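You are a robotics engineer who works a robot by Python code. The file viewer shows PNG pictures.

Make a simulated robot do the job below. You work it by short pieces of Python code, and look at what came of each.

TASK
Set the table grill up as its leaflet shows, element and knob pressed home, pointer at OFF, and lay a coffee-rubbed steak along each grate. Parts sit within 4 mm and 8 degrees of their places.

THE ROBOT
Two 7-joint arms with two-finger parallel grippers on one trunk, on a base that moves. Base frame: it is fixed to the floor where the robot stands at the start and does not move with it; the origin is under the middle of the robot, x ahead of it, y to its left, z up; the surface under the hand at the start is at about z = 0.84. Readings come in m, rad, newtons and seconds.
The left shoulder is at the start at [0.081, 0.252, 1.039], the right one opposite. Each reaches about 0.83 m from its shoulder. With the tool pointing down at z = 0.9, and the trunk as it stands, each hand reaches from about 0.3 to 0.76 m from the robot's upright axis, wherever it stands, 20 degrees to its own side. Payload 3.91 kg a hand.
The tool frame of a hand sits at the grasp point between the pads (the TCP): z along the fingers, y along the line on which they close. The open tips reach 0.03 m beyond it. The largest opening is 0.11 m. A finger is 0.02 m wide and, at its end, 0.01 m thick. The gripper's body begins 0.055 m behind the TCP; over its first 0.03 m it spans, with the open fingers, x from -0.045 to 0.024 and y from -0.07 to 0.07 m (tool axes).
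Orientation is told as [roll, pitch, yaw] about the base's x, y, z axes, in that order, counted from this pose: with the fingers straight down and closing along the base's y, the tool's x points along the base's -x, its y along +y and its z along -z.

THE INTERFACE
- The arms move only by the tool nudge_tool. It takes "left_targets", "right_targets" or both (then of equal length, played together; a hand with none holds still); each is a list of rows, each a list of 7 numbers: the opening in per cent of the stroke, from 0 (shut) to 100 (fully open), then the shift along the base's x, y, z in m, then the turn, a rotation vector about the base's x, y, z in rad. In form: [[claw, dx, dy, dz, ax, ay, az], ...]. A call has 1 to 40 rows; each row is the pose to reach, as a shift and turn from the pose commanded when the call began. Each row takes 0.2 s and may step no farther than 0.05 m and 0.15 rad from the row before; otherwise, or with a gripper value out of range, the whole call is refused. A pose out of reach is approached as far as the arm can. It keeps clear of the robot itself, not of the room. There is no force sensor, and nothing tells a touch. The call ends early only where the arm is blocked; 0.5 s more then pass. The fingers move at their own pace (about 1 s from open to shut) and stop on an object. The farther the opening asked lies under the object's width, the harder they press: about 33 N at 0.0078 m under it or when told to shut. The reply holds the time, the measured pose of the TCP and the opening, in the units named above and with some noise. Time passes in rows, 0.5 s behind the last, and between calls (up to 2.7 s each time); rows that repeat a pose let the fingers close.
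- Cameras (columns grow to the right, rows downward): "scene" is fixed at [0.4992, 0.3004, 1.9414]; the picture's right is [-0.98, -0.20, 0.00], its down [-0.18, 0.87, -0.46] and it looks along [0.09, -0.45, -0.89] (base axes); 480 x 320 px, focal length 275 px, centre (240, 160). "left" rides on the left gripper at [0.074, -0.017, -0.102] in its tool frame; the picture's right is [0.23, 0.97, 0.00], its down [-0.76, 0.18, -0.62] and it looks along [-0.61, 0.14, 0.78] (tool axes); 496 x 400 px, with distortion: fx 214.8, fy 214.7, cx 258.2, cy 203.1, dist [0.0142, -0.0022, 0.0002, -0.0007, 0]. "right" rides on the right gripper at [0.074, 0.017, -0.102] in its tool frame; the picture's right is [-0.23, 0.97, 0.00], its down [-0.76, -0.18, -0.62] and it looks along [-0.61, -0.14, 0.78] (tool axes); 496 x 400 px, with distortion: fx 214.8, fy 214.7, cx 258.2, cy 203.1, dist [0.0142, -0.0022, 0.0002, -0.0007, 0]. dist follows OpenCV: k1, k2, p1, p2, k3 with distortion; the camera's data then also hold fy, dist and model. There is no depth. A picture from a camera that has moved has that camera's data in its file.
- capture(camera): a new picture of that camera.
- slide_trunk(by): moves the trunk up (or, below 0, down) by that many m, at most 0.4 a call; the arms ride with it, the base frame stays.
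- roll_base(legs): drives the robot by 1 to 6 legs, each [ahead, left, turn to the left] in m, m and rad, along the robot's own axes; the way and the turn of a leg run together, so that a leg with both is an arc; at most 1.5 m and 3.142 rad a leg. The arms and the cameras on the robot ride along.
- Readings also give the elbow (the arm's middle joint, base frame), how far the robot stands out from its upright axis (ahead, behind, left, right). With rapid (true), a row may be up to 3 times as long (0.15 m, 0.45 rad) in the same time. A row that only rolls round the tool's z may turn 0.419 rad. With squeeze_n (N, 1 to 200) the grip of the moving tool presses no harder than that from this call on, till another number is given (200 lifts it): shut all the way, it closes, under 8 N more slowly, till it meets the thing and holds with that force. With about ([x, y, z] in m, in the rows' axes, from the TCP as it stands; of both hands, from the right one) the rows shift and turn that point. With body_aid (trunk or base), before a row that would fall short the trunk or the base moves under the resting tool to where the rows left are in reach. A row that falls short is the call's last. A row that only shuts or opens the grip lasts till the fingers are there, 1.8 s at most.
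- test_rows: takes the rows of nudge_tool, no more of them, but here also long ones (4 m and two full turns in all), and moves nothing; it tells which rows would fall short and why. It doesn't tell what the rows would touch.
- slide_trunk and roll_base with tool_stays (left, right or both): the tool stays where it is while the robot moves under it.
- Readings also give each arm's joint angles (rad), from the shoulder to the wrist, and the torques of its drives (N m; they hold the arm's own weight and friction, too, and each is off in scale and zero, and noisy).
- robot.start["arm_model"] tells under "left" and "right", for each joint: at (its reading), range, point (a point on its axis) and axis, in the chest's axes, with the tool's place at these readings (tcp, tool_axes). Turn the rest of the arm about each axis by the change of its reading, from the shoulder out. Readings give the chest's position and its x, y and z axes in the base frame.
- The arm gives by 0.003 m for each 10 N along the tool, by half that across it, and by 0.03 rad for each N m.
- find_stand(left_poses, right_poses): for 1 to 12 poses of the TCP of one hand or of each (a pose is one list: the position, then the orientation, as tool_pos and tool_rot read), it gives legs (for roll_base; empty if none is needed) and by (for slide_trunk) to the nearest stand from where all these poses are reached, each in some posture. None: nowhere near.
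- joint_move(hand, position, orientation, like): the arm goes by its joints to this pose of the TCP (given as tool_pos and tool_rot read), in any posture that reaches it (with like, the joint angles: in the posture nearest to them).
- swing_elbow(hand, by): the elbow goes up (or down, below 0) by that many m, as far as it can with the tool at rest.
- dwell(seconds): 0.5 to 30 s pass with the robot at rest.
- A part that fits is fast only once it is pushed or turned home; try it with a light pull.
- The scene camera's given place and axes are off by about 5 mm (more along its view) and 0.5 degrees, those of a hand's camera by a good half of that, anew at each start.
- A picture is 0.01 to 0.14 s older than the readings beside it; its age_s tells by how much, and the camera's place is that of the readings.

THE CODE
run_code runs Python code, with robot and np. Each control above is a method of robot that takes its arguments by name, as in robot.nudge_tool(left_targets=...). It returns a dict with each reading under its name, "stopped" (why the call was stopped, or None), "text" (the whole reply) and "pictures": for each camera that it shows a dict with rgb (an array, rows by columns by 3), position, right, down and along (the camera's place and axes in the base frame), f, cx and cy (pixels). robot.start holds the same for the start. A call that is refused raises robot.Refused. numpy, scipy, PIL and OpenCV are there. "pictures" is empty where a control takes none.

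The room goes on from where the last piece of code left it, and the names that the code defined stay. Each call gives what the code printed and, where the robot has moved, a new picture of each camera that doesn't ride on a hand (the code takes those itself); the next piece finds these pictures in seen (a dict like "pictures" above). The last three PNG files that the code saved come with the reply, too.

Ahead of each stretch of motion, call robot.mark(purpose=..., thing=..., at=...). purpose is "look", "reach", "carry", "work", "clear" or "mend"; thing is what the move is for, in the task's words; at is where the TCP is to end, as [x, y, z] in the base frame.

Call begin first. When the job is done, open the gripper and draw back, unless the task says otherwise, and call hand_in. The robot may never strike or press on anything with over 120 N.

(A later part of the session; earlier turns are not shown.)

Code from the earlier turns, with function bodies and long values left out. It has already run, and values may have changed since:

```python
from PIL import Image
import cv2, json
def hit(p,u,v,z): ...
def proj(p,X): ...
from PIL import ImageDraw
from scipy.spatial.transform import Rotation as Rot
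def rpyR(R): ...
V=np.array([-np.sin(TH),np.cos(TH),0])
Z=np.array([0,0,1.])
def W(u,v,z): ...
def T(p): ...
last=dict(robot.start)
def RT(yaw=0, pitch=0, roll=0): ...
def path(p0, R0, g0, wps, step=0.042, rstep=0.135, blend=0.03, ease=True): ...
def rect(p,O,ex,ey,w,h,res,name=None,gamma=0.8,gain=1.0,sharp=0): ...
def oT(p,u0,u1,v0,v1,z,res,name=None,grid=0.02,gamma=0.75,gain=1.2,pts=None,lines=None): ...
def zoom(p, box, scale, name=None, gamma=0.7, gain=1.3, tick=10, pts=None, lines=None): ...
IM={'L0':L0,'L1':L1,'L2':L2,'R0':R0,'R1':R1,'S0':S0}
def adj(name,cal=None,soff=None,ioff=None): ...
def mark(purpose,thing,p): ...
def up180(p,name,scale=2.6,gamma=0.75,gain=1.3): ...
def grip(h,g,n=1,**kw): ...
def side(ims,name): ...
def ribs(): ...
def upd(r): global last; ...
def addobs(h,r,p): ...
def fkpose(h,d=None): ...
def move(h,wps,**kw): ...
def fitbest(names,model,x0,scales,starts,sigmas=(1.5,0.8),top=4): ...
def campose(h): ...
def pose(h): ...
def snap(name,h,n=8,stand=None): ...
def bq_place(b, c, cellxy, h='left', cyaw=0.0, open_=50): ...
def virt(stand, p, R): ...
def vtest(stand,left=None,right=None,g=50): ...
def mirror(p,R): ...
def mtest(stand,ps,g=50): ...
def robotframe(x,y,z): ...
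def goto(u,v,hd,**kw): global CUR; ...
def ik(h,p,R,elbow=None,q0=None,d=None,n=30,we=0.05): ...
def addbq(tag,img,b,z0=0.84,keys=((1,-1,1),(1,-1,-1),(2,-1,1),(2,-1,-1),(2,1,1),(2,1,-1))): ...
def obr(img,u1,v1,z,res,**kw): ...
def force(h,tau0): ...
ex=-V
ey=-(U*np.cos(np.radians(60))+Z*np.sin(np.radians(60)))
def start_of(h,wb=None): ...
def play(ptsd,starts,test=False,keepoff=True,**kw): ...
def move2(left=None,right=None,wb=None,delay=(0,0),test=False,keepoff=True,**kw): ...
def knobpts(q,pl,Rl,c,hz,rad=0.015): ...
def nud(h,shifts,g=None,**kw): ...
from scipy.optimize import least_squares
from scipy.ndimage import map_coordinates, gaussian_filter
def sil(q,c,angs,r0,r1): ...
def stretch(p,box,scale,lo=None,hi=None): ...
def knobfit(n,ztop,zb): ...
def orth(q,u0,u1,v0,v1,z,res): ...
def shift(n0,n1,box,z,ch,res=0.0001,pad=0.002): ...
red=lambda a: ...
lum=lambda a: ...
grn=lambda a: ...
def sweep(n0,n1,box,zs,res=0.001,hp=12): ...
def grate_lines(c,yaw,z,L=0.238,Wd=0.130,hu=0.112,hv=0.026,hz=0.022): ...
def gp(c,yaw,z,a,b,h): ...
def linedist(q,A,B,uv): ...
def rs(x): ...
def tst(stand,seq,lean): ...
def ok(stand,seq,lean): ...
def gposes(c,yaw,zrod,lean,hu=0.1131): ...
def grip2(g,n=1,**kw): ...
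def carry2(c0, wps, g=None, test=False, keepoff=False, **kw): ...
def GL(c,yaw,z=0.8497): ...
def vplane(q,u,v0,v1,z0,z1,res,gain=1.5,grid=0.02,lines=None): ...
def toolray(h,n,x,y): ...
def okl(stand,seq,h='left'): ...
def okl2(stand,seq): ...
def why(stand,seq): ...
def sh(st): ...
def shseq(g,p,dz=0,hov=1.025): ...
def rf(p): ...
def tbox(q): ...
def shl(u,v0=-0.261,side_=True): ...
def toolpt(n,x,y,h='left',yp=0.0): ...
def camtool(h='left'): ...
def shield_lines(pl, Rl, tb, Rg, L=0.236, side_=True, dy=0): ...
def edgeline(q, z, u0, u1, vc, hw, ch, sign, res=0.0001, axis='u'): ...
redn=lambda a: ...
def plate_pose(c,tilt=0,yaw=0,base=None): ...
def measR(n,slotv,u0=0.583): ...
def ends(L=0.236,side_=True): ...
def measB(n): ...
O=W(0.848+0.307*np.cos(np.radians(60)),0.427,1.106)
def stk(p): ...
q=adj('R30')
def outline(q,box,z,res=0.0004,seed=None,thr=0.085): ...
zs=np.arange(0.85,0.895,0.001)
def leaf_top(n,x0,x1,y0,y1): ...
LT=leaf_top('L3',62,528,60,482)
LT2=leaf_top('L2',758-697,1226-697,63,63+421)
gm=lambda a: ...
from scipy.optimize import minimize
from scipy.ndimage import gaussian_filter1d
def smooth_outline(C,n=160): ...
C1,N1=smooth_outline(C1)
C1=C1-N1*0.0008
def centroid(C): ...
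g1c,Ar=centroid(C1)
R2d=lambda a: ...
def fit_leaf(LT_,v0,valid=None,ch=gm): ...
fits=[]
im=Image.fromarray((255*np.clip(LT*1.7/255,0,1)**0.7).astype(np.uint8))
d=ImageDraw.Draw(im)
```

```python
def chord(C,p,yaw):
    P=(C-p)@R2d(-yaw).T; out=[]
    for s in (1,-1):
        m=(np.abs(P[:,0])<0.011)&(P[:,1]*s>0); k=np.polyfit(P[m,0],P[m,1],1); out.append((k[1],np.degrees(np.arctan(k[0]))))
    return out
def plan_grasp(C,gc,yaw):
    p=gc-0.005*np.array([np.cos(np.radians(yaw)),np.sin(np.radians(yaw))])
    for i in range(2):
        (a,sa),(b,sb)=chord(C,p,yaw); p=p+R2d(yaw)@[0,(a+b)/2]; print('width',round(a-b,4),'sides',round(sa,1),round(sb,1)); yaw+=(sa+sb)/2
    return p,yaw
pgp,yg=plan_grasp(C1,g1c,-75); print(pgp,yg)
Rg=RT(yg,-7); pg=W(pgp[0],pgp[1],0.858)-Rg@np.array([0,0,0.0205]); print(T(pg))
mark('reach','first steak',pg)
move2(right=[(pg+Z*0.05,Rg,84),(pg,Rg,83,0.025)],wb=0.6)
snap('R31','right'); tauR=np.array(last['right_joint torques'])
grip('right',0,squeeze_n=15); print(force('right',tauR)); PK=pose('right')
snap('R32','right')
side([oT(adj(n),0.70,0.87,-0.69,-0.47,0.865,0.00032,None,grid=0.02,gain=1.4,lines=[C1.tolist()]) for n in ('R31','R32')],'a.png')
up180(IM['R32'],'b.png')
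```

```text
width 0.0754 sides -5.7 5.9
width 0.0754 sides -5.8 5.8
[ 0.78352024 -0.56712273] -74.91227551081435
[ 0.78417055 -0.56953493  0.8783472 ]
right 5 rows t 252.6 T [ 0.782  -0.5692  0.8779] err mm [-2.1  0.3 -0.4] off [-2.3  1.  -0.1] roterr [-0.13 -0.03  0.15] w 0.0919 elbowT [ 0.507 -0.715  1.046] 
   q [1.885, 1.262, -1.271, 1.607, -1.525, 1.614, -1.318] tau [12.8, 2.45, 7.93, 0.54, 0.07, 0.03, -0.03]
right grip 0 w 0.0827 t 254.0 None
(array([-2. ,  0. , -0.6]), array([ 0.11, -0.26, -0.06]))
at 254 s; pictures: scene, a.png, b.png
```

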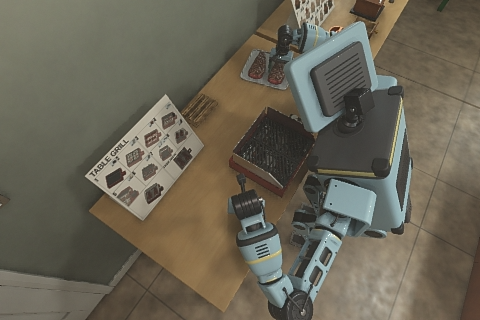

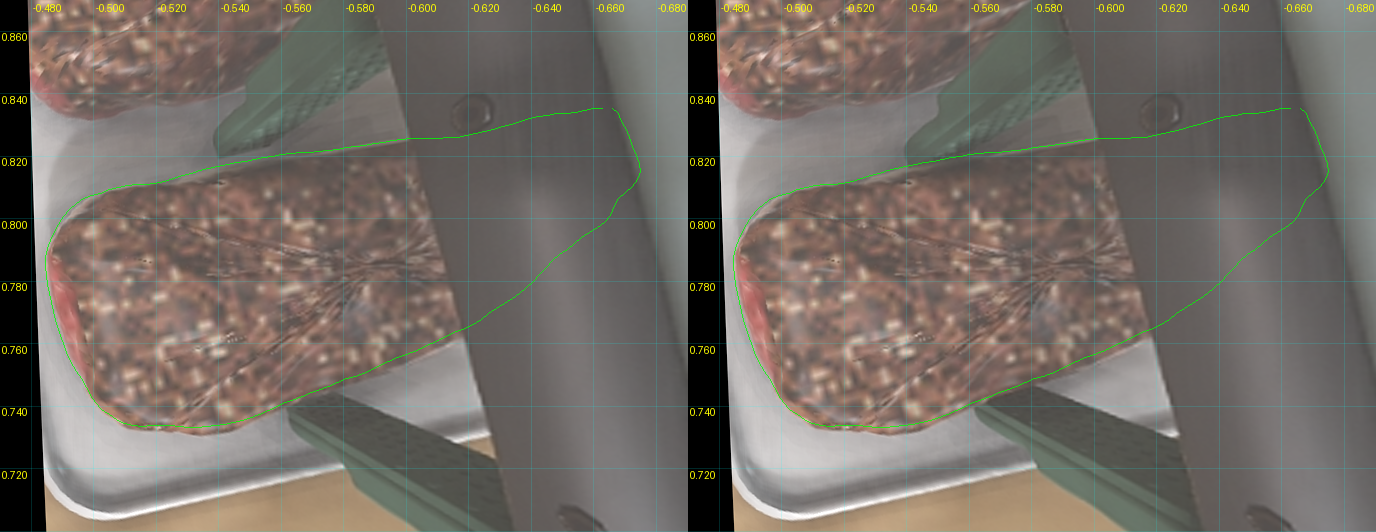

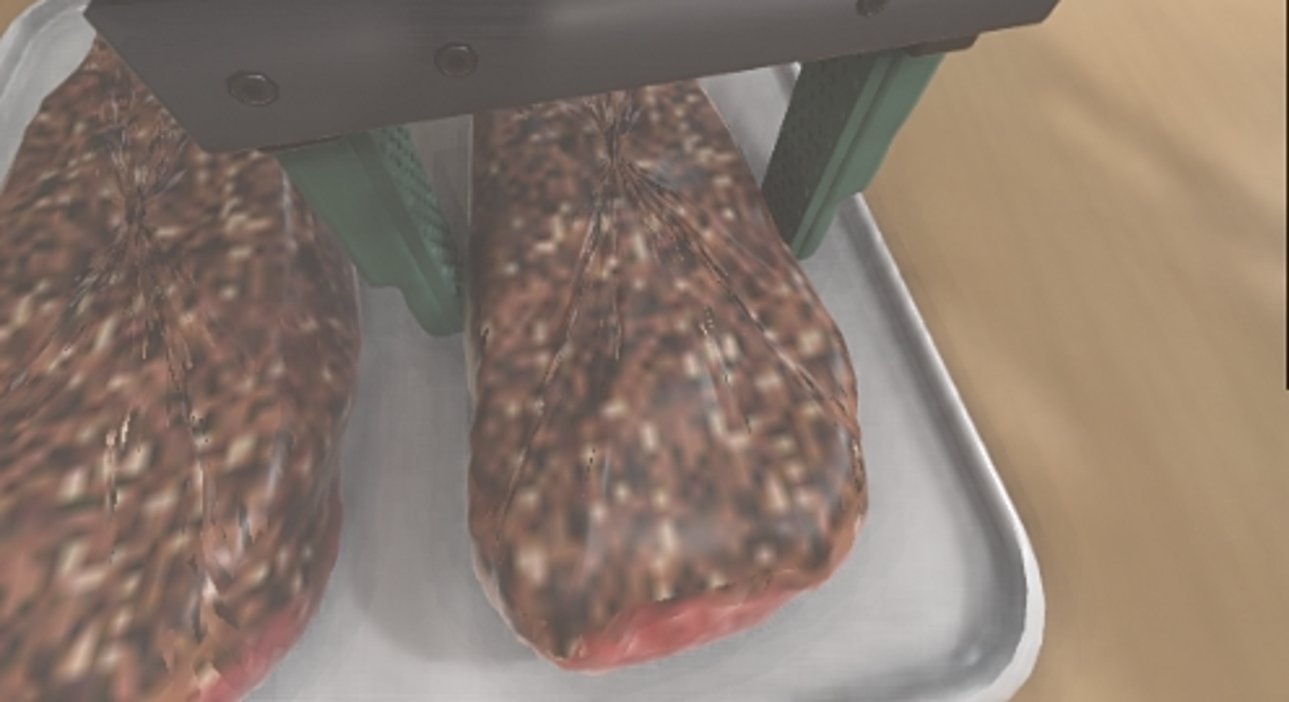

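```python
pr,Rr=PK; Rz=Rot.from_euler('z',77.7,degrees=True).as_matrix(); gc3=W(g1c[0],g1c[1],0.843)
Rpl=Rz@Rr; ppl=W(0.5425,-0.042,0.9125)+Rz@(pr-gc3); print(T(ppl),np.degrees(rpyR(Rpl)))
mark('carry','first steak',ppl)
move2(right=[(pr+Z*0.035,None,0,0.015)],wb=1.0,keepoff=False,squeeze_n=22); print(force('right',tauR))
snap('R33','right')
side([zoom(IM[n],(130,0,360,250),3,None,gain=1.4,tick=20).rotate(180) for n in ('R32','R33')],'a.png')
```

```text
[ 0.53933325 -0.04537318  0.94752026] [  0.01859894   6.86673386 -18.57400184]
right 4 rows t 255.2 T [ 0.7835 -0.57    0.913 ] err mm [ 1.4 -0.8  0. ] off [-0.8  0.2  0. ] roterr [-0.04  0.06 -0.05] w 0.0827 elbowT [ 0.512 -0.715  1.054] 
   q [1.937, 1.253, -1.232, 1.595, -1.51, 1.702, -1.311] tau [14.84, 1.98, 8.48, 0.44, 0.25, 0.03, -0.01]
(array([2. , 0.7, 3.9]), array([-0.08,  0.44,  0.03]))
at 255 s; pictures: scene, a.png
```

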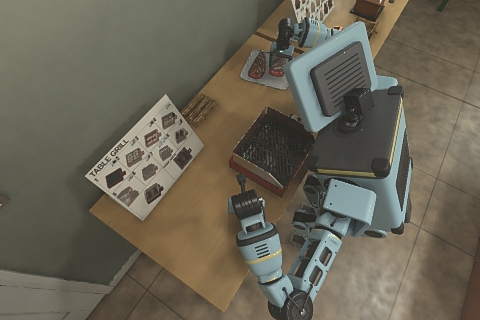

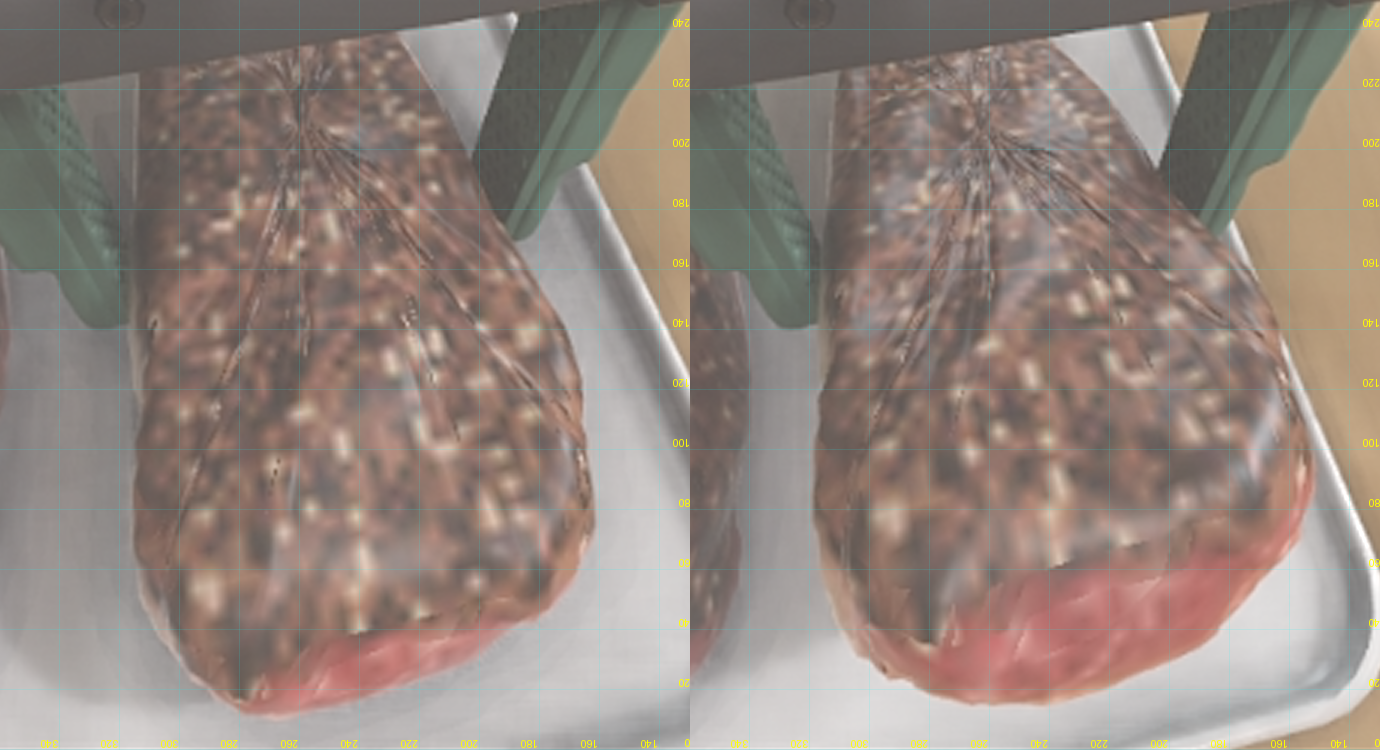

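```python
def gray(p): 
    g=np.asarray(p['rgb'],np.float32).mean(2); g=g/ (gaussian_filter(g,10)+5); return (np.clip((g-0.4)/1.2,0,1)*255).astype(np.uint8)
def matches(n0,n1,box,sc=3):
    a,b=[cv2.resize(gray(IM[n]),None,fx=sc,fy=sc,interpolation=cv2.INTER_CUBIC) for n in (n0,n1)]
    m=np.zeros_like(a); m[box[1]*sc:box[3]*sc,box[0]*sc:box[2]*sc]=255
    sift=cv2.SIFT_create(contrastThreshold=0.02); k0,d0=sift.detectAndCompute(a,m); k1,d1=sift.detectAndCompute(b,None)
    mm=cv2.BFMatcher().knnMatch(d0,d1,k=2); g=[x for x,y in mm if x.distance<0.78*y.distance]
    return (np.array([k0[x.queryIdx].pt for x in g])+0.5)/sc-0.5,(np.array([k1[x.trainIdx].pt for x in g])+0.5)/sc-0.5
A_,B_=matches('R32','R33',(185,50,300,225)); print(len(A_))
q0,q1=adj('R32'),adj('R33'); p0,R0_=PK; p1,R1_=pose('right')
ax=np.array([np.cos(np.radians(yg)),np.sin(np.radians(yg))])
def topz(X): return 0.8735-0.045*((T(X)[:2]-g1c)@ax)
X0=[]
for a in A_:
    X=hit(q0,*a,0.874); X=hit(q0,*a,topz(X)); X0.append(R0_.T@(X-p0))
X0=np.array(X0)
def rs(x):
    Rr=Rot.from_rotvec([x[3],x[0],x[4]]).as_matrix(); c=np.array([x[1],0,x[2]])
    return np.concatenate([proj(q1,p1+R1_@(c+Rr@(X-c)))-b for X,b in zip(X0,B_)])
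f=least_squares(rs,[0.2,0.01,0.02,0,0],loss='cauchy',f_scale=1.0,x_scale=[0.1,0.01,0.01,0.1,0.1]); e=np.linalg.norm(f.fun.reshape(-1,2),axis=1)
print(np.degrees(f.x[[0,3,4]]),f.x[1:3],'inliers',(e<1.5).sum(),np.median(e))
pv=T(p0+R0_@np.array([f.x[1],0,f.x[2]])); print('pivot',pv,'along from centroid',(pv[:2]-g1c)@ax)
Pl=(C1-g1c)@R2d(-yg).T; print('extent',Pl.min(0),Pl.max(0))
for s in np.arange(-0.06,0.05,0.01):
    m=np.abs(Pl[:,0]-s)<0.002; print(round(s,3),round(Pl[m,1].max()-Pl[m,1].min(),4),end='; ')
```

```text
90
[17.07971979 -0.70551759 -1.51250924] [0.01031908 0.02714114] inliers 44 1.6176182543334625
pivot [ 0.77859975 -0.55621237  0.85230757] along from centroid -0.01681710420028637
extent [-0.08575568 -0.04269589] [0.10772623 0.03968711]
-0.06 0.0777; -0.05 0.08; -0.04 0.0802; -0.03 0.0802; -0.02 0.0785; -0.01 0.0767; 0.0 0.0742; 0.01 0.0714; 0.02 0.069; 0.03 0.0663; 0.04 0.0631;
at 255 s; pictures: none, as the robot has not moved
```

```python
ims=[]
for n in ('R3','R8','R10','R16','L74','L75'):
    q=adj(n); uv=np.array([proj(q,W(u,v,z)) for u,v,z in [(0.73,-0.5,0.84),(0.81,-0.48,0.88),(0.83,-0.68,0.87),(0.79,-0.67,0.84),(0.73,-0.55,0.88)]])
    x0,y0=np.clip(uv.min(0)-8,0,[495,399]); x1,y1=np.clip(uv.max(0)+8,0,[495,399]); s=440/max(x1-x0,y1-y0)
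    im=zoom(q,(x0,y0,x1,y1),s,None,gain=1.6,tick=0).rotate(180); ImageDraw.Draw(im).text((3,3),n,fill=(255,255,0)); ims.append(im)
M=Image.new('RGB',(1350,900))
for i,im in enumerate(ims): M.paste(im,(450*(i%3),450*(i//3)))
M.save('a.png')
ss=np.arange(-0.085,0.107,0.002); ww=[]
for s in ss:
    m=np.abs(Pl[:,0]-s)<0.0025; ww.append(Pl[m,1].max()-Pl[m,1].min())
ww=np.array(ww); tt=0.8735-0.05*ss-0.843
for nm,A in (('area',ww),('w*t',ww*tt),('rounded',ww*tt-0.00012),('ends thinner',(ww*tt-0.00012)*np.clip(np.minimum(ss+0.088,0.11-ss)/0.015,0,1)**0.5)): print(nm,round((A*ss).sum()/A.sum(),4),A.sum()*0.002)
# height profile across the steak from two views
for s in (-0.03,0.0):
    row=[]
    for t in np.arange(-0.036,0.037,0.008):
        c=g1c+R2d(yg)@[s,t]; row.append(sweep('R30','R32',(c[0]-0.005,c[0]+0.005,c[1]-0.01,c[1]+0.01),np.arange(0.85,0.885,0.001),res=0.0004,hp=8))
    print(s,[(float(a),float(b)) for a,b in row])
```

```text
area -0.0006 0.012282556240878765
w*t -0.0048 0.0003749700628418974
rounded -0.0058 0.00035193006284189735
ends thinner -0.0049 0.00034466907338968645
-0.03 [(0.875, 0.465), (0.878, 0.875), (0.879, 0.875), (0.88, 0.84), (0.879, 0.891), (0.876, 0.753), (0.871, 0.771), (0.872, 0.83), (0.87, 0.743), (0.859, 0.597)]
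0.0 [(0.875, 0.238), (0.876, 0.882), (0.877, 0.793), (0.876, 0.764), (0.875, 0.682), (0.874, 0.609), (0.875, 0.771), (0.875, 0.79), (0.871, 0.665), (0.866, 0.436)]
at 255 s; pictures: a.png
```

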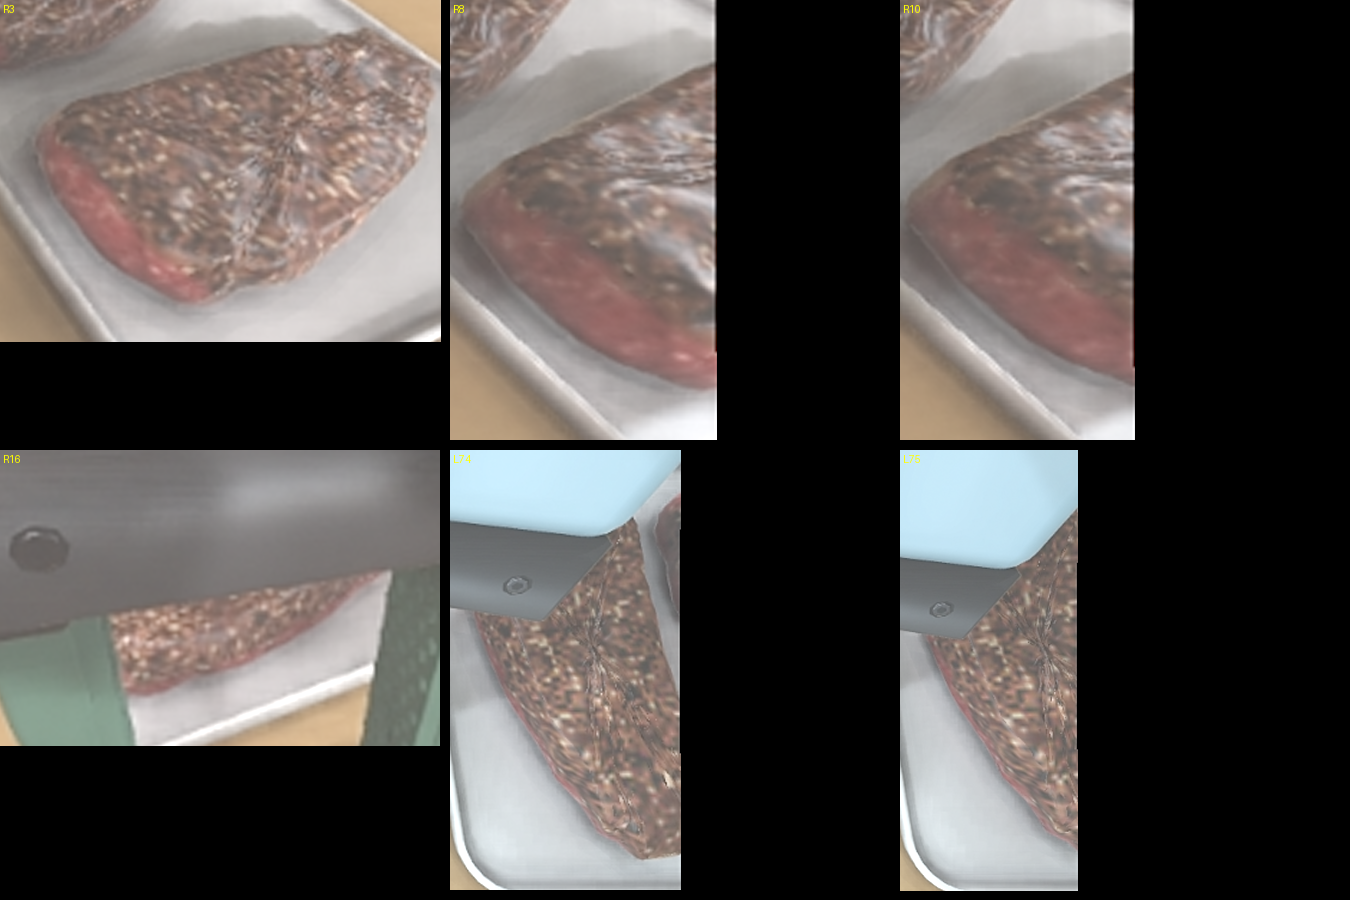

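```python
def grasp_at(C,gc,yaw,s):
    axx=np.array([np.cos(np.radians(yaw)),np.sin(np.radians(yaw))]); p=gc+s*axx
    for i in range(2):
        (a,sa),(b,sb)=chord(C,p,yaw); p=p+R2d(yaw)@[0,(a+b)/2]; yaw+=(sa+sb)/2
    print('width',round(a-b,4),'sides',round(sa,1),round(sb,1),'yaw',round(yaw,1))
    R_=RT(yaw,0); return W(p[0],p[1],0.877)-R_@np.array([0.0103,0,0]),R_
pg,Rg=grasp_at(C1,g1c,yg,-0.004); print(T(pg))
mark('mend','first steak (grip anew at its balance point)',pg)
nud('right',[(0,0,-0.012),(0,0,-0.026),(0,0,-0.0352)])
grip('right',83,squeeze_n=200)
move2(right=[(pg,Rg,83,0.006)],wb=0.8)
snap('R34','right')
side([oT(adj(n),0.70,0.87,-0.69,-0.47,0.872,0.00032,None,grid=0.02,gain=1.4,lines=[C1.tolist()]) for n in ('R32','R34')],'a.png')
def rigid2d(n0,n1,C,gc,zf,z1=None):
    # planar move of the steak between two pictures, from its texture
    q0,q1=adj(n0),adj(n1); uv=np.array([proj(q0,W(p[0],p[1],0.87)) for p in C]); 
    A_,B_=matches(n0,n1,(int(max(0,uv[:,0].min())),int(max(0,uv[:,1].min())),int(uv[:,0].max()),int(min(225,uv[:,1].max()))))
    P0=[];P1=[]
    for a,b in zip(A_,B_):
        X=hit(q0,*a,0.874); z=zf(X); X=hit(q0,*a,z)
        if cv2.pointPolygonTest((C*1000).astype(np.float32),tuple(float(x) for x in T(X)[:2]*1000),True)<9: continue
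        P0.append(T(X)[:2]); P1.append(T(hit(q1,*b,z+(z1 or 0)))[:2])
    P0,P1=np.array(P0),np.array(P1)
    f=least_squares(lambda x:(((P0-gc)@R2d(x[2]).T+gc+x[:2]-P1)*1000).ravel(),np.r_[np.median(P1-P0,0),0],loss='cauchy',f_scale=0.6,x_scale=[0.001,0.001,1])
    e=np.linalg.norm(f.fun.reshape(-1,2),axis=1); return np.round(f.x,4),len(e),round(np.median(e),2)
topz=lambda X:0.8755-0.045*((T(X)[:2]-g1c)@ax)
print(rigid2d('R32','R34',C1,g1c,topz),rigid2d('R30','R34',C1,g1c,topz))
```

```text
width 0.0752 sides -6.2 6.2 yaw -75.4
[ 0.78630469 -0.57807684  0.877     ]
right t 256.2 T [ 0.7836 -0.5705  0.8785] cmd [ 0.7843 -0.5702  0.8778] w 0.0823 stopped None
right grip 83 w 0.0915 t 256.7 None
right 3 rows t 257.8 T [ 0.7857 -0.5781  0.878 ] err mm [-0.6 -0.   1. ] off [-1.4  0.3  0.5] roterr [-0.11  0.02 -0.09] w 0.0915 elbowT [ 0.511 -0.714  1.046] 
   q [1.883, 1.251, -1.265, 1.637, -1.642, 1.649, -1.272] tau [12.27, 2.71, 7.55, 1.05, -0.03, -0.06, 0.01]
(array([ 0.0005, -0.0008,  0.0061]), 413, np.float64(0.12)) (array([-0.0003, -0.0011, -0.0579]), 234, np.float64(0.27))
at 258 s; pictures: scene, a.png
```

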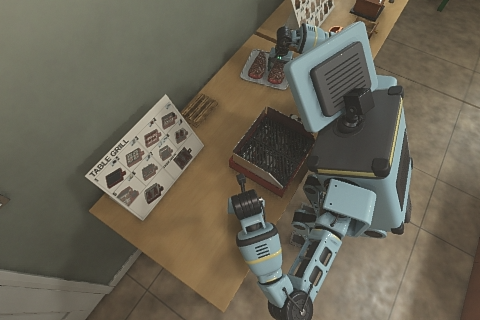

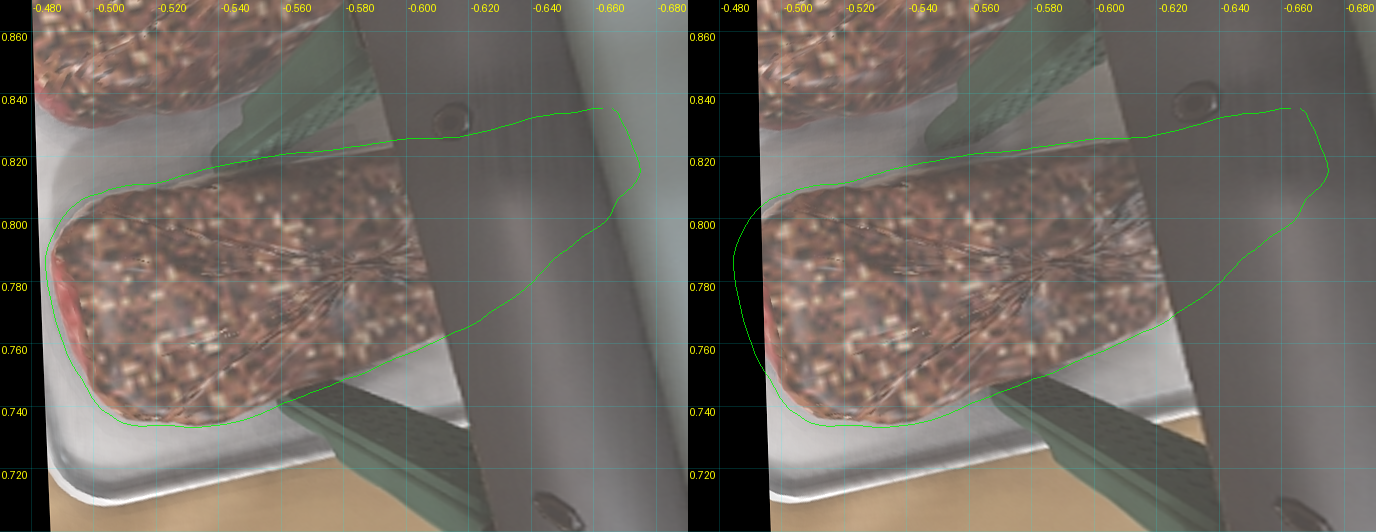

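```python
tauR=np.array(last['right_joint torques'])
grip('right',0); PK=pose('right'); snap('R35','right'); pr,Rr=PK
d1=rigid2d('R30','R35',C1,g1c,topz); print(d1)
mark('carry','first steak',W(0.55,-0.045,0.947))
move2(right=[(pr+Z*0.03,None,0,0.012)],wb=1.0,keepoff=False); print(force('right',tauR))
snap('R36','right')
def inhand(n0,n1,P0,P1,zf):
    A_,B_=matches(n0,n1,(185,30,300,225)); q0,q1=adj(n0),adj(n1); X0=[]
    for a in A_:
        X=hit(q0,*a,0.874); X=hit(q0,*a,zf(X)); X0.append(P0[1].T@(X-P0[0]))
    X0=np.array(X0); c=np.array([0.0103,0,0.024])
    def rs(x):
        Rr=Rot.from_rotvec(x[:3]).as_matrix()
        return np.concatenate([proj(q1,P1[0]+P1[1]@(c+x[3:]+Rr@(X-c)))-b for X,b in zip(X0,B_)])
    f=least_squares(rs,np.zeros(6),loss='cauchy',f_scale=0.7,x_scale=[0.1,0.1,0.1,0.01,0.01,0.01]); e=np.linalg.norm(f.fun.reshape(-1,2),axis=1)
    print('turn in hand (tool x,y,z) deg',np.round(np.degrees(f.x[:3]),2),'shift mm',np.round(f.x[3:]*1000,1),len(e),round(np.median(e),2)); return f.x
inhand('R35','R36',PK,pose('right'),topz)
side([zoom(IM[n],(130,0,360,250),3,None,gain=1.4,tick=20).rotate(180) for n in ('R35','R36')],'a.png')
```

```text
right grip 0 w 0.0794 t 258.7 None
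(array([ 0.001 , -0.0013, -0.0073]), 228, np.float64(0.26))
right 4 rows t 259.8 T [ 0.787  -0.5781  0.9069] err mm [ 0.8  0.4 -0.6] off [-0.1  0.3 -0.6] roterr [ 0.03 -0.   -0.01] w 0.0794 elbowT [ 0.512 -0.712  1.051] 
   q [1.927, 1.246, -1.234, 1.634, -1.627, 1.723, -1.271] tau [14.26, 1.77, 8.7, 0.71, 0.12, 0.06, -0.02]
(array([3.9, 1. , 4.9]), array([-0.13,  0.9 ,  0.02]))
turn in hand (tool x,y,z) deg [-0.03  0.03  0.01] shift mm [0. 0. 0.] 802 0.06
at 260 s; pictures: scene, a.png
```

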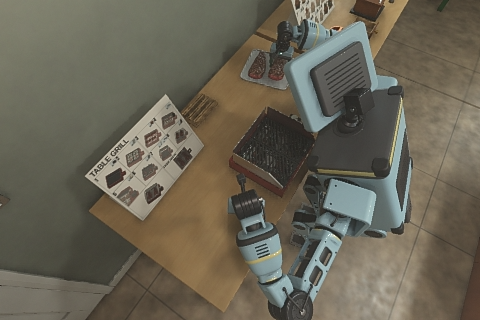

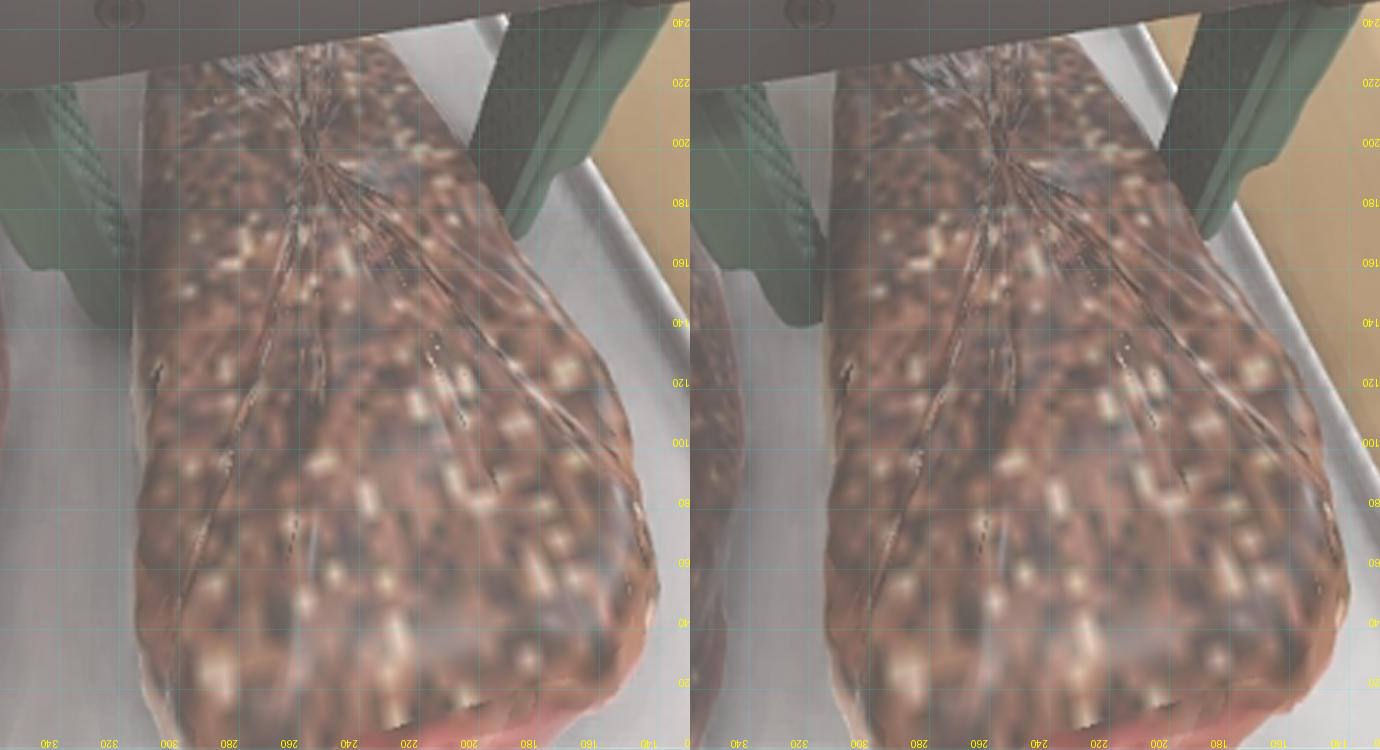

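```python
pr,Rr=PK; gk=g1c+d1[0][:2]; rot=77.7-d1[0][2]
Rz=Rot.from_euler('z',rot,degrees=True).as_matrix(); gc3=W(gk[0],gk[1],0.843)
Rpl=Rz@Rr; ppl=W(0.5425,-0.042,0.9125)+Rz@(pr-gc3); print(T(ppl),np.degrees(rpyR(Rpl)))
wr=[(W(0.765,-0.55,0.975),RT(-68),0,0.036),(W(0.66,-0.43,1.04),RT(-35),0,0.036),(W(0.565,-0.27,1.043),RT(-5),0,0.036),(ppl+Z*0.09-V*0.07,Rpl,0,0.036),(ppl+Z*0.05,Rpl,0,0.03),(ppl+Z*0.012,Rpl,0,0.02)]
p0,R0_=pose('right')
for p,R,g in path(p0,R0_,0,wr):
    P=np.array([T(p+R@(Rr.T@(W(c[0],c[1],0.843)-pr))) for c in C1+d1[0][:2]]); print(np.round(T(p),3),'u',np.round([P[:,0].min(),P[:,0].max()],3),'v',np.round([P[:,1].min(),P[:,1].max()],3),'z',round(P[:,2].min(),3))
move2(right=wr,wb=0.6,test=True)
```

```text
[ 0.54783396 -0.04406507  0.94700311] [ -0.02416137  -0.09137542 -19.29749188]
[ 0.78  -0.57   0.927] u [0.726 0.834] v [-0.666 -0.477] z 0.893
[ 0.77  -0.557  0.959] u [0.713 0.829] v [-0.651 -0.464] z 0.924
[ 0.754 -0.538  0.982] u [0.692 0.82 ] v [-0.628 -0.446] z 0.947
[ 0.732 -0.513  0.995] u [0.664 0.807] v [-0.597 -0.423] z 0.961
[ 0.711 -0.488  1.009] u [0.637 0.793] v [-0.565 -0.402] z 0.974
[ 0.689 -0.463  1.022] u [0.61  0.778] v [-0.531 -0.381] z 0.987
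[ 0.667 -0.438  1.036] u [0.584 0.761] v [-0.497 -0.36 ] z 1.001
[ 0.648 -0.409  1.04 ] u [0.562 0.746] v [-0.461 -0.336] z 1.006
[ 0.629 -0.379  1.041] u [0.542 0.73 ] v [-0.423 -0.31 ] z 1.006
[ 0.611 -0.348  1.042] u [0.523 0.713] v [-0.388 -0.285] z 1.007
[ 0.593 -0.317  1.042] u [0.504 0.696] v [-0.355 -0.26 ] z 1.007
[ 0.575 -0.286  1.043] u [0.484 0.677] v [-0.322 -0.236] z 1.008
[ 0.563 -0.253  1.042] u [0.473 0.666] v [-0.291 -0.207] z 1.008
[ 0.559 -0.218  1.041] u [0.469 0.662] v [-0.257 -0.174] z 1.006
[ 0.555 -0.182  1.04 ] u [0.464 0.658] v [-0.223 -0.14 ] z 1.005
[ 0.551 -0.147  1.038] u [0.46  0.654] v [-0.188 -0.106] z 1.004
[ 0.548 -0.112  1.036] u [0.457 0.65 ] v [-0.155 -0.073] z 1.001
[ 0.548 -0.086  1.021] u [0.457 0.65 ] v [-0.129 -0.047] z 0.987
[ 0.548 -0.06   1.006] u [0.457 0.65 ] v [-0.103 -0.021] z 0.972
[ 0.548 -0.044  0.99 ] u [0.457 0.65 ] v [-0.086 -0.005] z 0.955
[ 0.548 -0.044  0.97 ] u [0.457 0.65 ] v [-0.086 -0.005] z 0.935
[ 0.548 -0.044  0.959] u [0.457 0.65 ] v [-0.086 -0.005] z 0.924
22 rows: every row is in reach
at 260 s; pictures: scene
```

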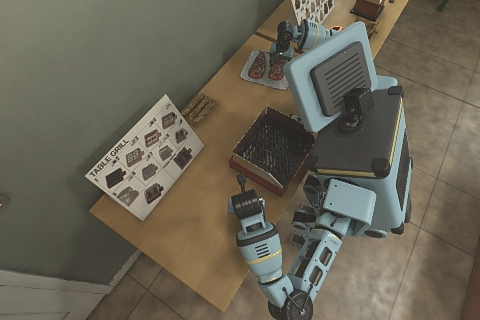

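```python
mark('carry','first steak',ppl)
move2(right=wr,wb=0.6)
snap('R37','right'); P1=pose('right'); x=inhand('R35','R37',PK,P1,topz)
q=adj('R37'); print(T(q['position']))
gcn=T(P1[0]+P1[1]@(Rr.T@(gc3-pr))); yawn=np.degrees(rpyR(P1[1]@Rr.T)[2]) if False else np.degrees(Rot.from_matrix(P1[1]@Rr.T).as_rotvec()[2]); print('centroid now',gcn,'turned',yawn)
oT(q,0.42,0.62,-0.20,0.06,0.9125,0.00022,'a.png',grid=0.01,gain=1.7)
up180(IM['R37'],'b.png')
```

```text
right 22 rows t 264.7 T [ 0.548  -0.0451  0.9587] err mm [ 0.1 -1.  -0.3] off [-0.3 -0.7 -0.6] roterr [-0.07  0.   -0.04] w 0.0794 elbowT [ 0.64  -0.339  1.137] 
   q [2.327, -0.026, -1.51, 1.754, -1.365, 1.59, -1.213] tau [16.15, 1.4, 8.81, -1.49, 0.12, 0.06, -0.01]
turn in hand (tool x,y,z) deg [ 0.24 -0.04 -0.04] shift mm [-0.1 -0.1  0. ] 167 0.18
[ 0.47311383 -0.02855108  1.06184582]
centroid now [ 0.54261697 -0.04308128  0.92419679] turned 77.66553944721672
at 265 s; pictures: scene, a.png, b.png
```

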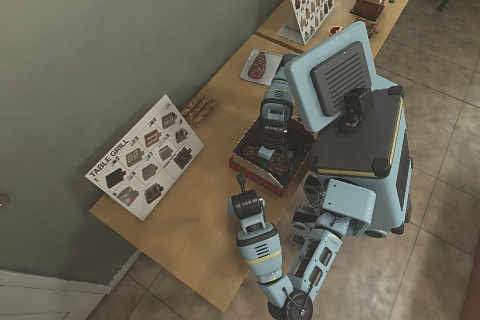

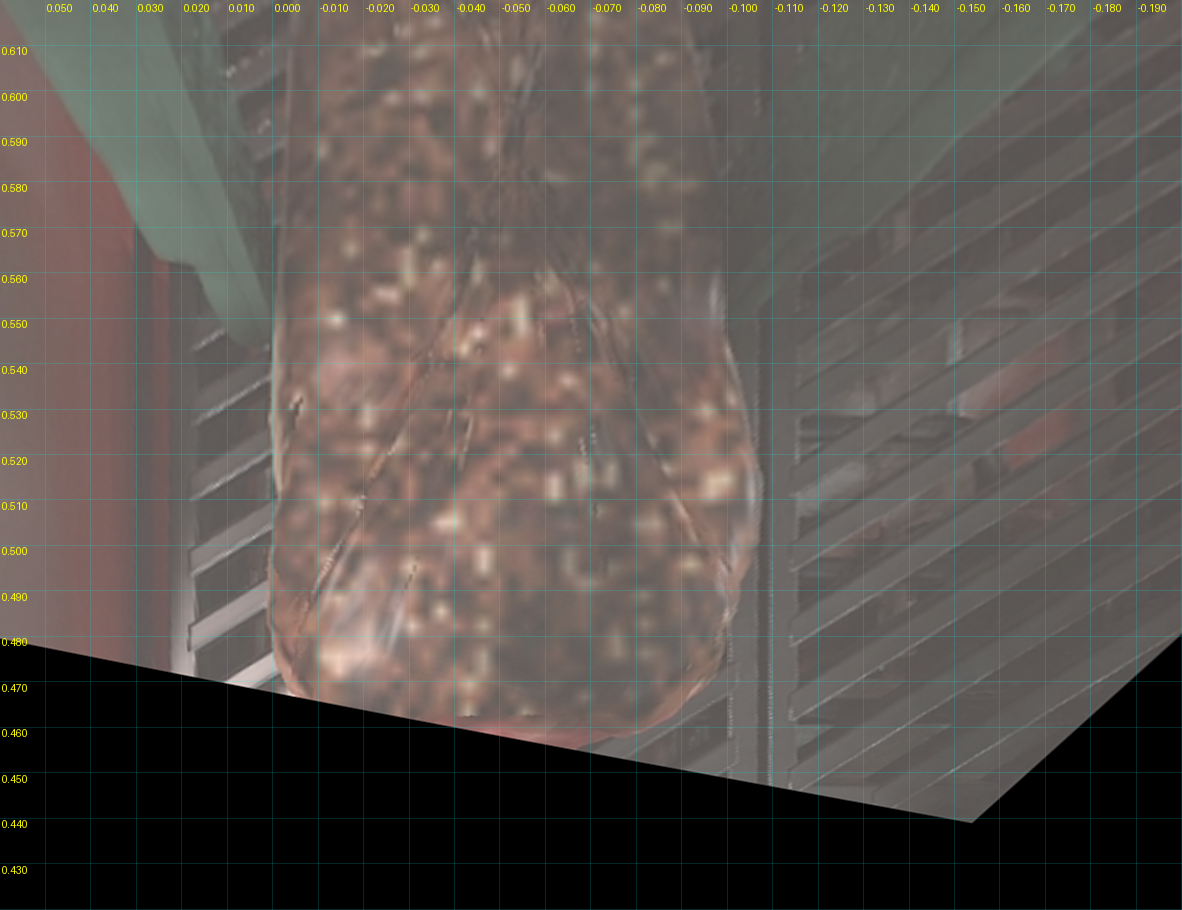

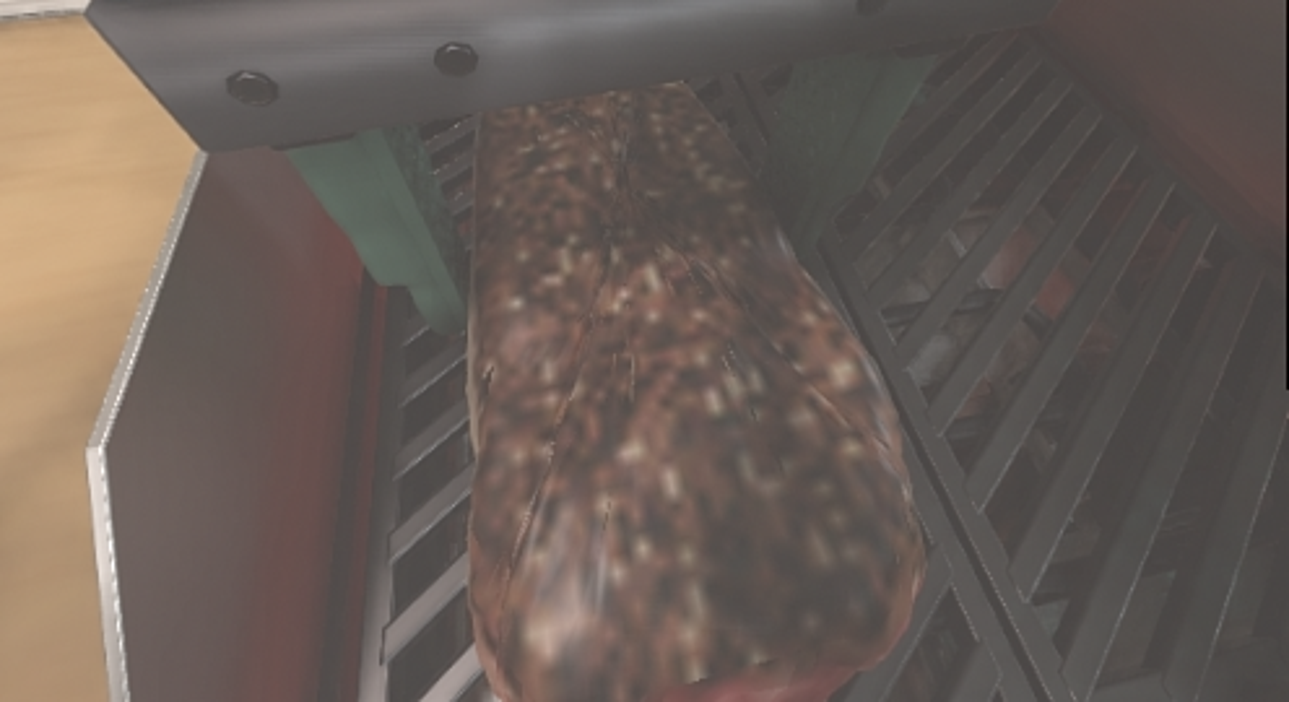

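```python
import inspect
print(ppl, T(ppl) if ppl is not None else None)
print(pose('right'))
```

```text
[ 0.49356444 -0.24178074  0.94700311] [ 0.54783396 -0.04406507  0.94700311]
(array([ 0.49329216, -0.24279265,  0.95870218]), array([[-9.43573968e-01,  3.31160769e-01,  8.43510370e-04],
       [ 3.31158504e-01,  9.43572832e-01, -2.08698028e-03],
       [-1.48703946e-03, -1.68988463e-03, -9.99997466e-01]]))
at 265 s; pictures: none, as the robot has not moved
```

```python
q=snap('R38','right')
im=Image.fromarray(np.asarray(q['rgb']).astype(np.uint8)).resize((992,800),Image.LANCZOS); im.save('a.png')
q=adj('R38')
oT(q,0.38,0.72,-0.30,0.08,0.9125,0.0004,'b.png')
s=robot.capture(camera='scene')['pictures']['scene']
Image.fromarray(s['rgb']).resize((1440,960),Image.LANCZOS).save('c.png')
```

```text
at 265 s; pictures: a.png, b.png, c.png
```

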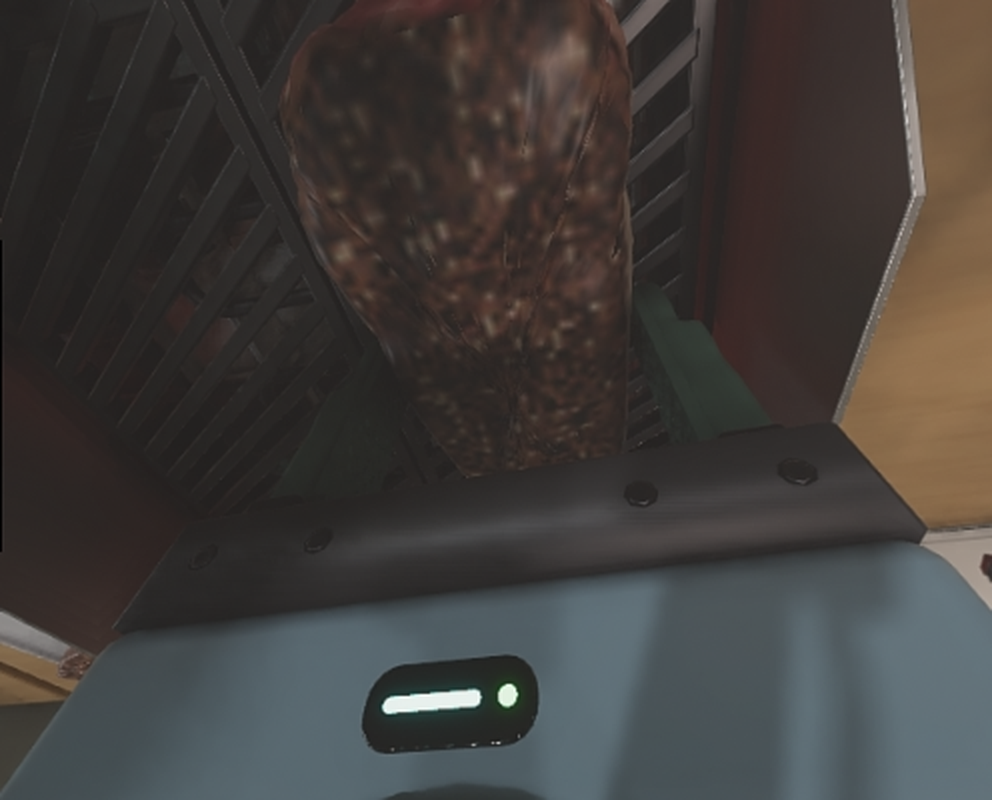

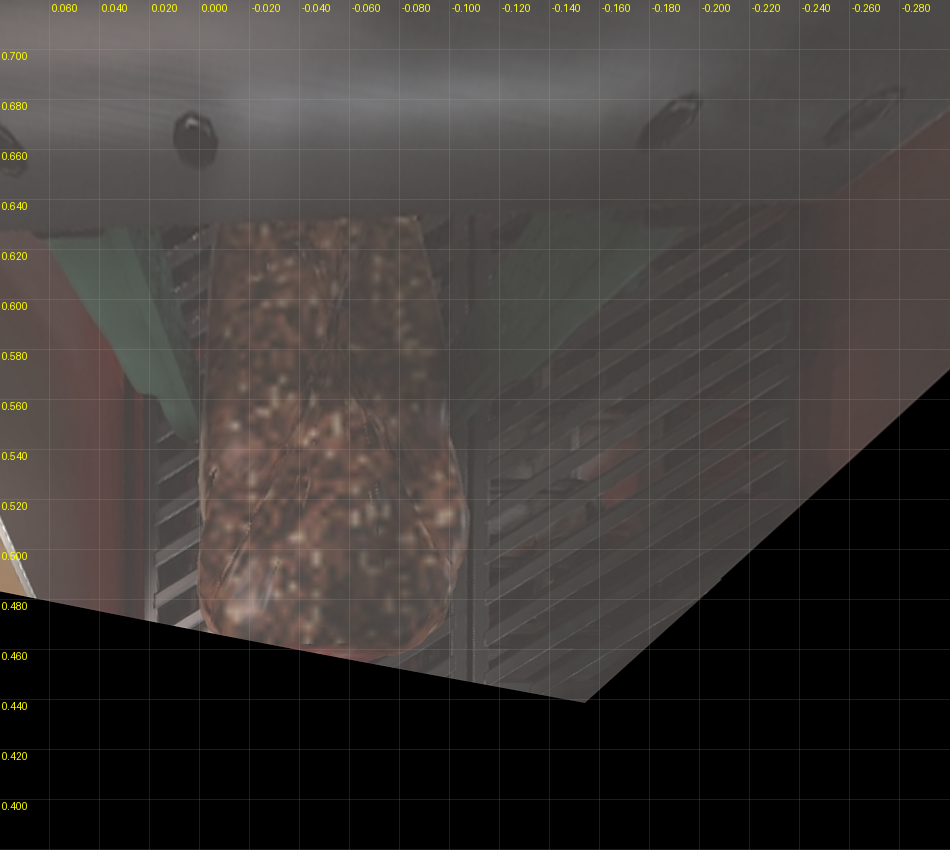

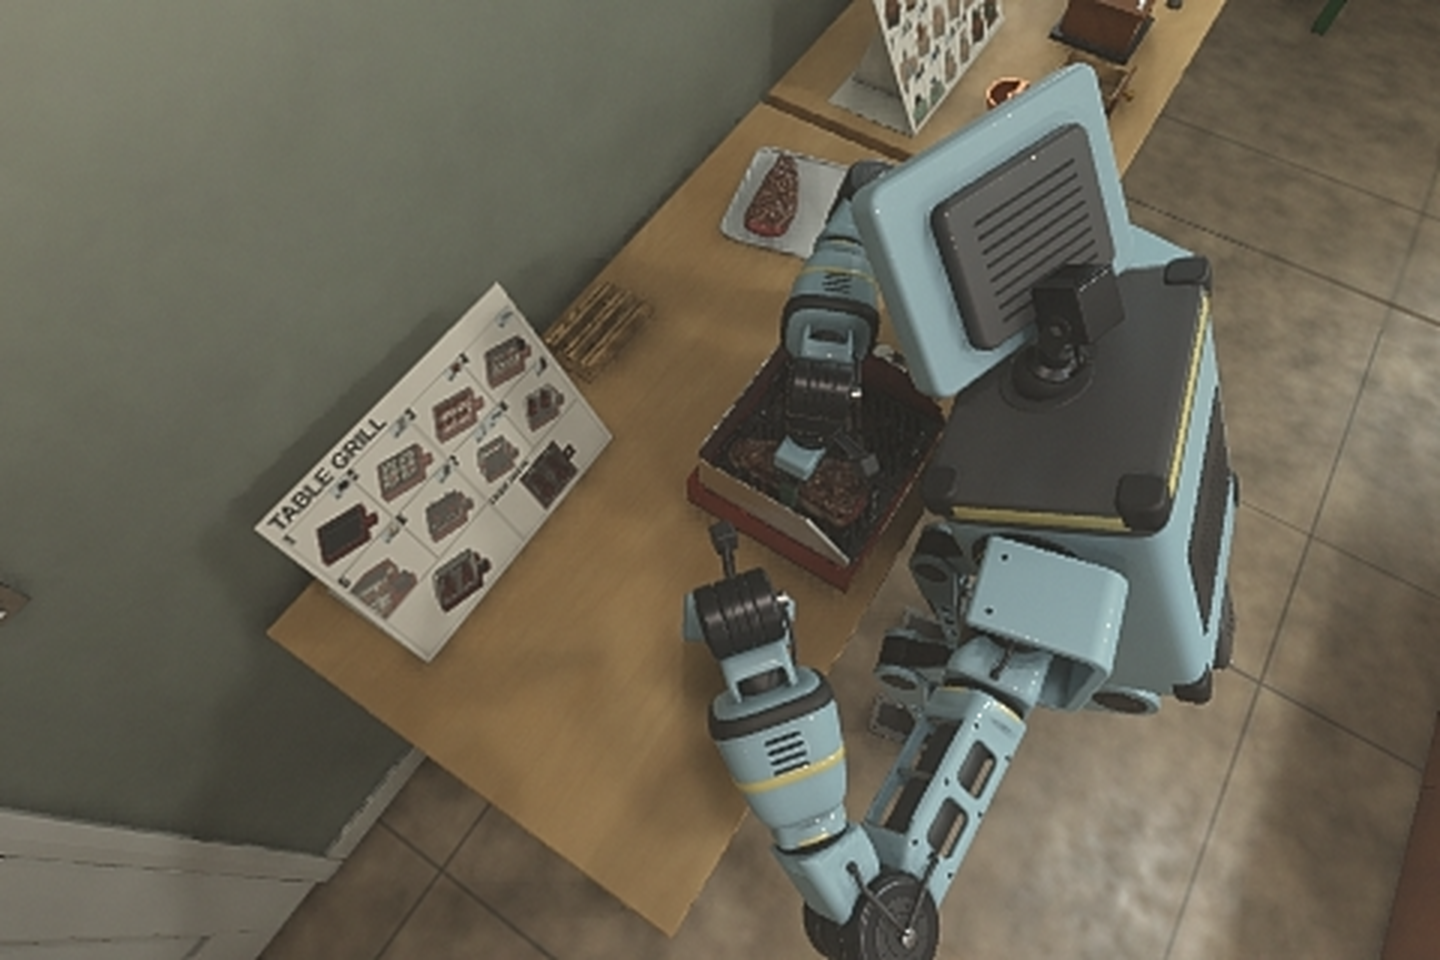

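```python
q=adj('R38')
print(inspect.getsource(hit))
for px in [(458.5,97),(461,97),(456,97)]:
    for z in (0.982,0.984,0.986):
        print(px,z,np.round(T(hit(q,*px,z)),4))
a=np.asarray(q['rgb']).astype(np.uint8)[60:140,420:496]
Image.fromarray(a).resize((760,800),Image.BICUBIC).save('a.png')
print(type(LT), getattr(LT,'shape',getattr(LT,'size',None)))
try:
    (LT if isinstance(LT,Image.Image) else Image.fromarray(np.asarray(LT).astype(np.uint8))).save('b.png')
except Exception as e: print(e)
```

```text
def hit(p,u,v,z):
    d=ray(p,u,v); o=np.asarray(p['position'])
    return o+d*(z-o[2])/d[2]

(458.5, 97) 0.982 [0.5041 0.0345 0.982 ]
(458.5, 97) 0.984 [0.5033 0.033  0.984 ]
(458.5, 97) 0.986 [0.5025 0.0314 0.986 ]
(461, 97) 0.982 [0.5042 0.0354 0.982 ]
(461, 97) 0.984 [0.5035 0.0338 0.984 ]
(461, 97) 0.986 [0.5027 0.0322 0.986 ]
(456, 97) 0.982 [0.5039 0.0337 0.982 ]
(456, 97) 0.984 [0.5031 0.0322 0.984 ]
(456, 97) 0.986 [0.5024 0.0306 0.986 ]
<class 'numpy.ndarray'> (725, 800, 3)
at 265 s; pictures: a.png, b.png
```

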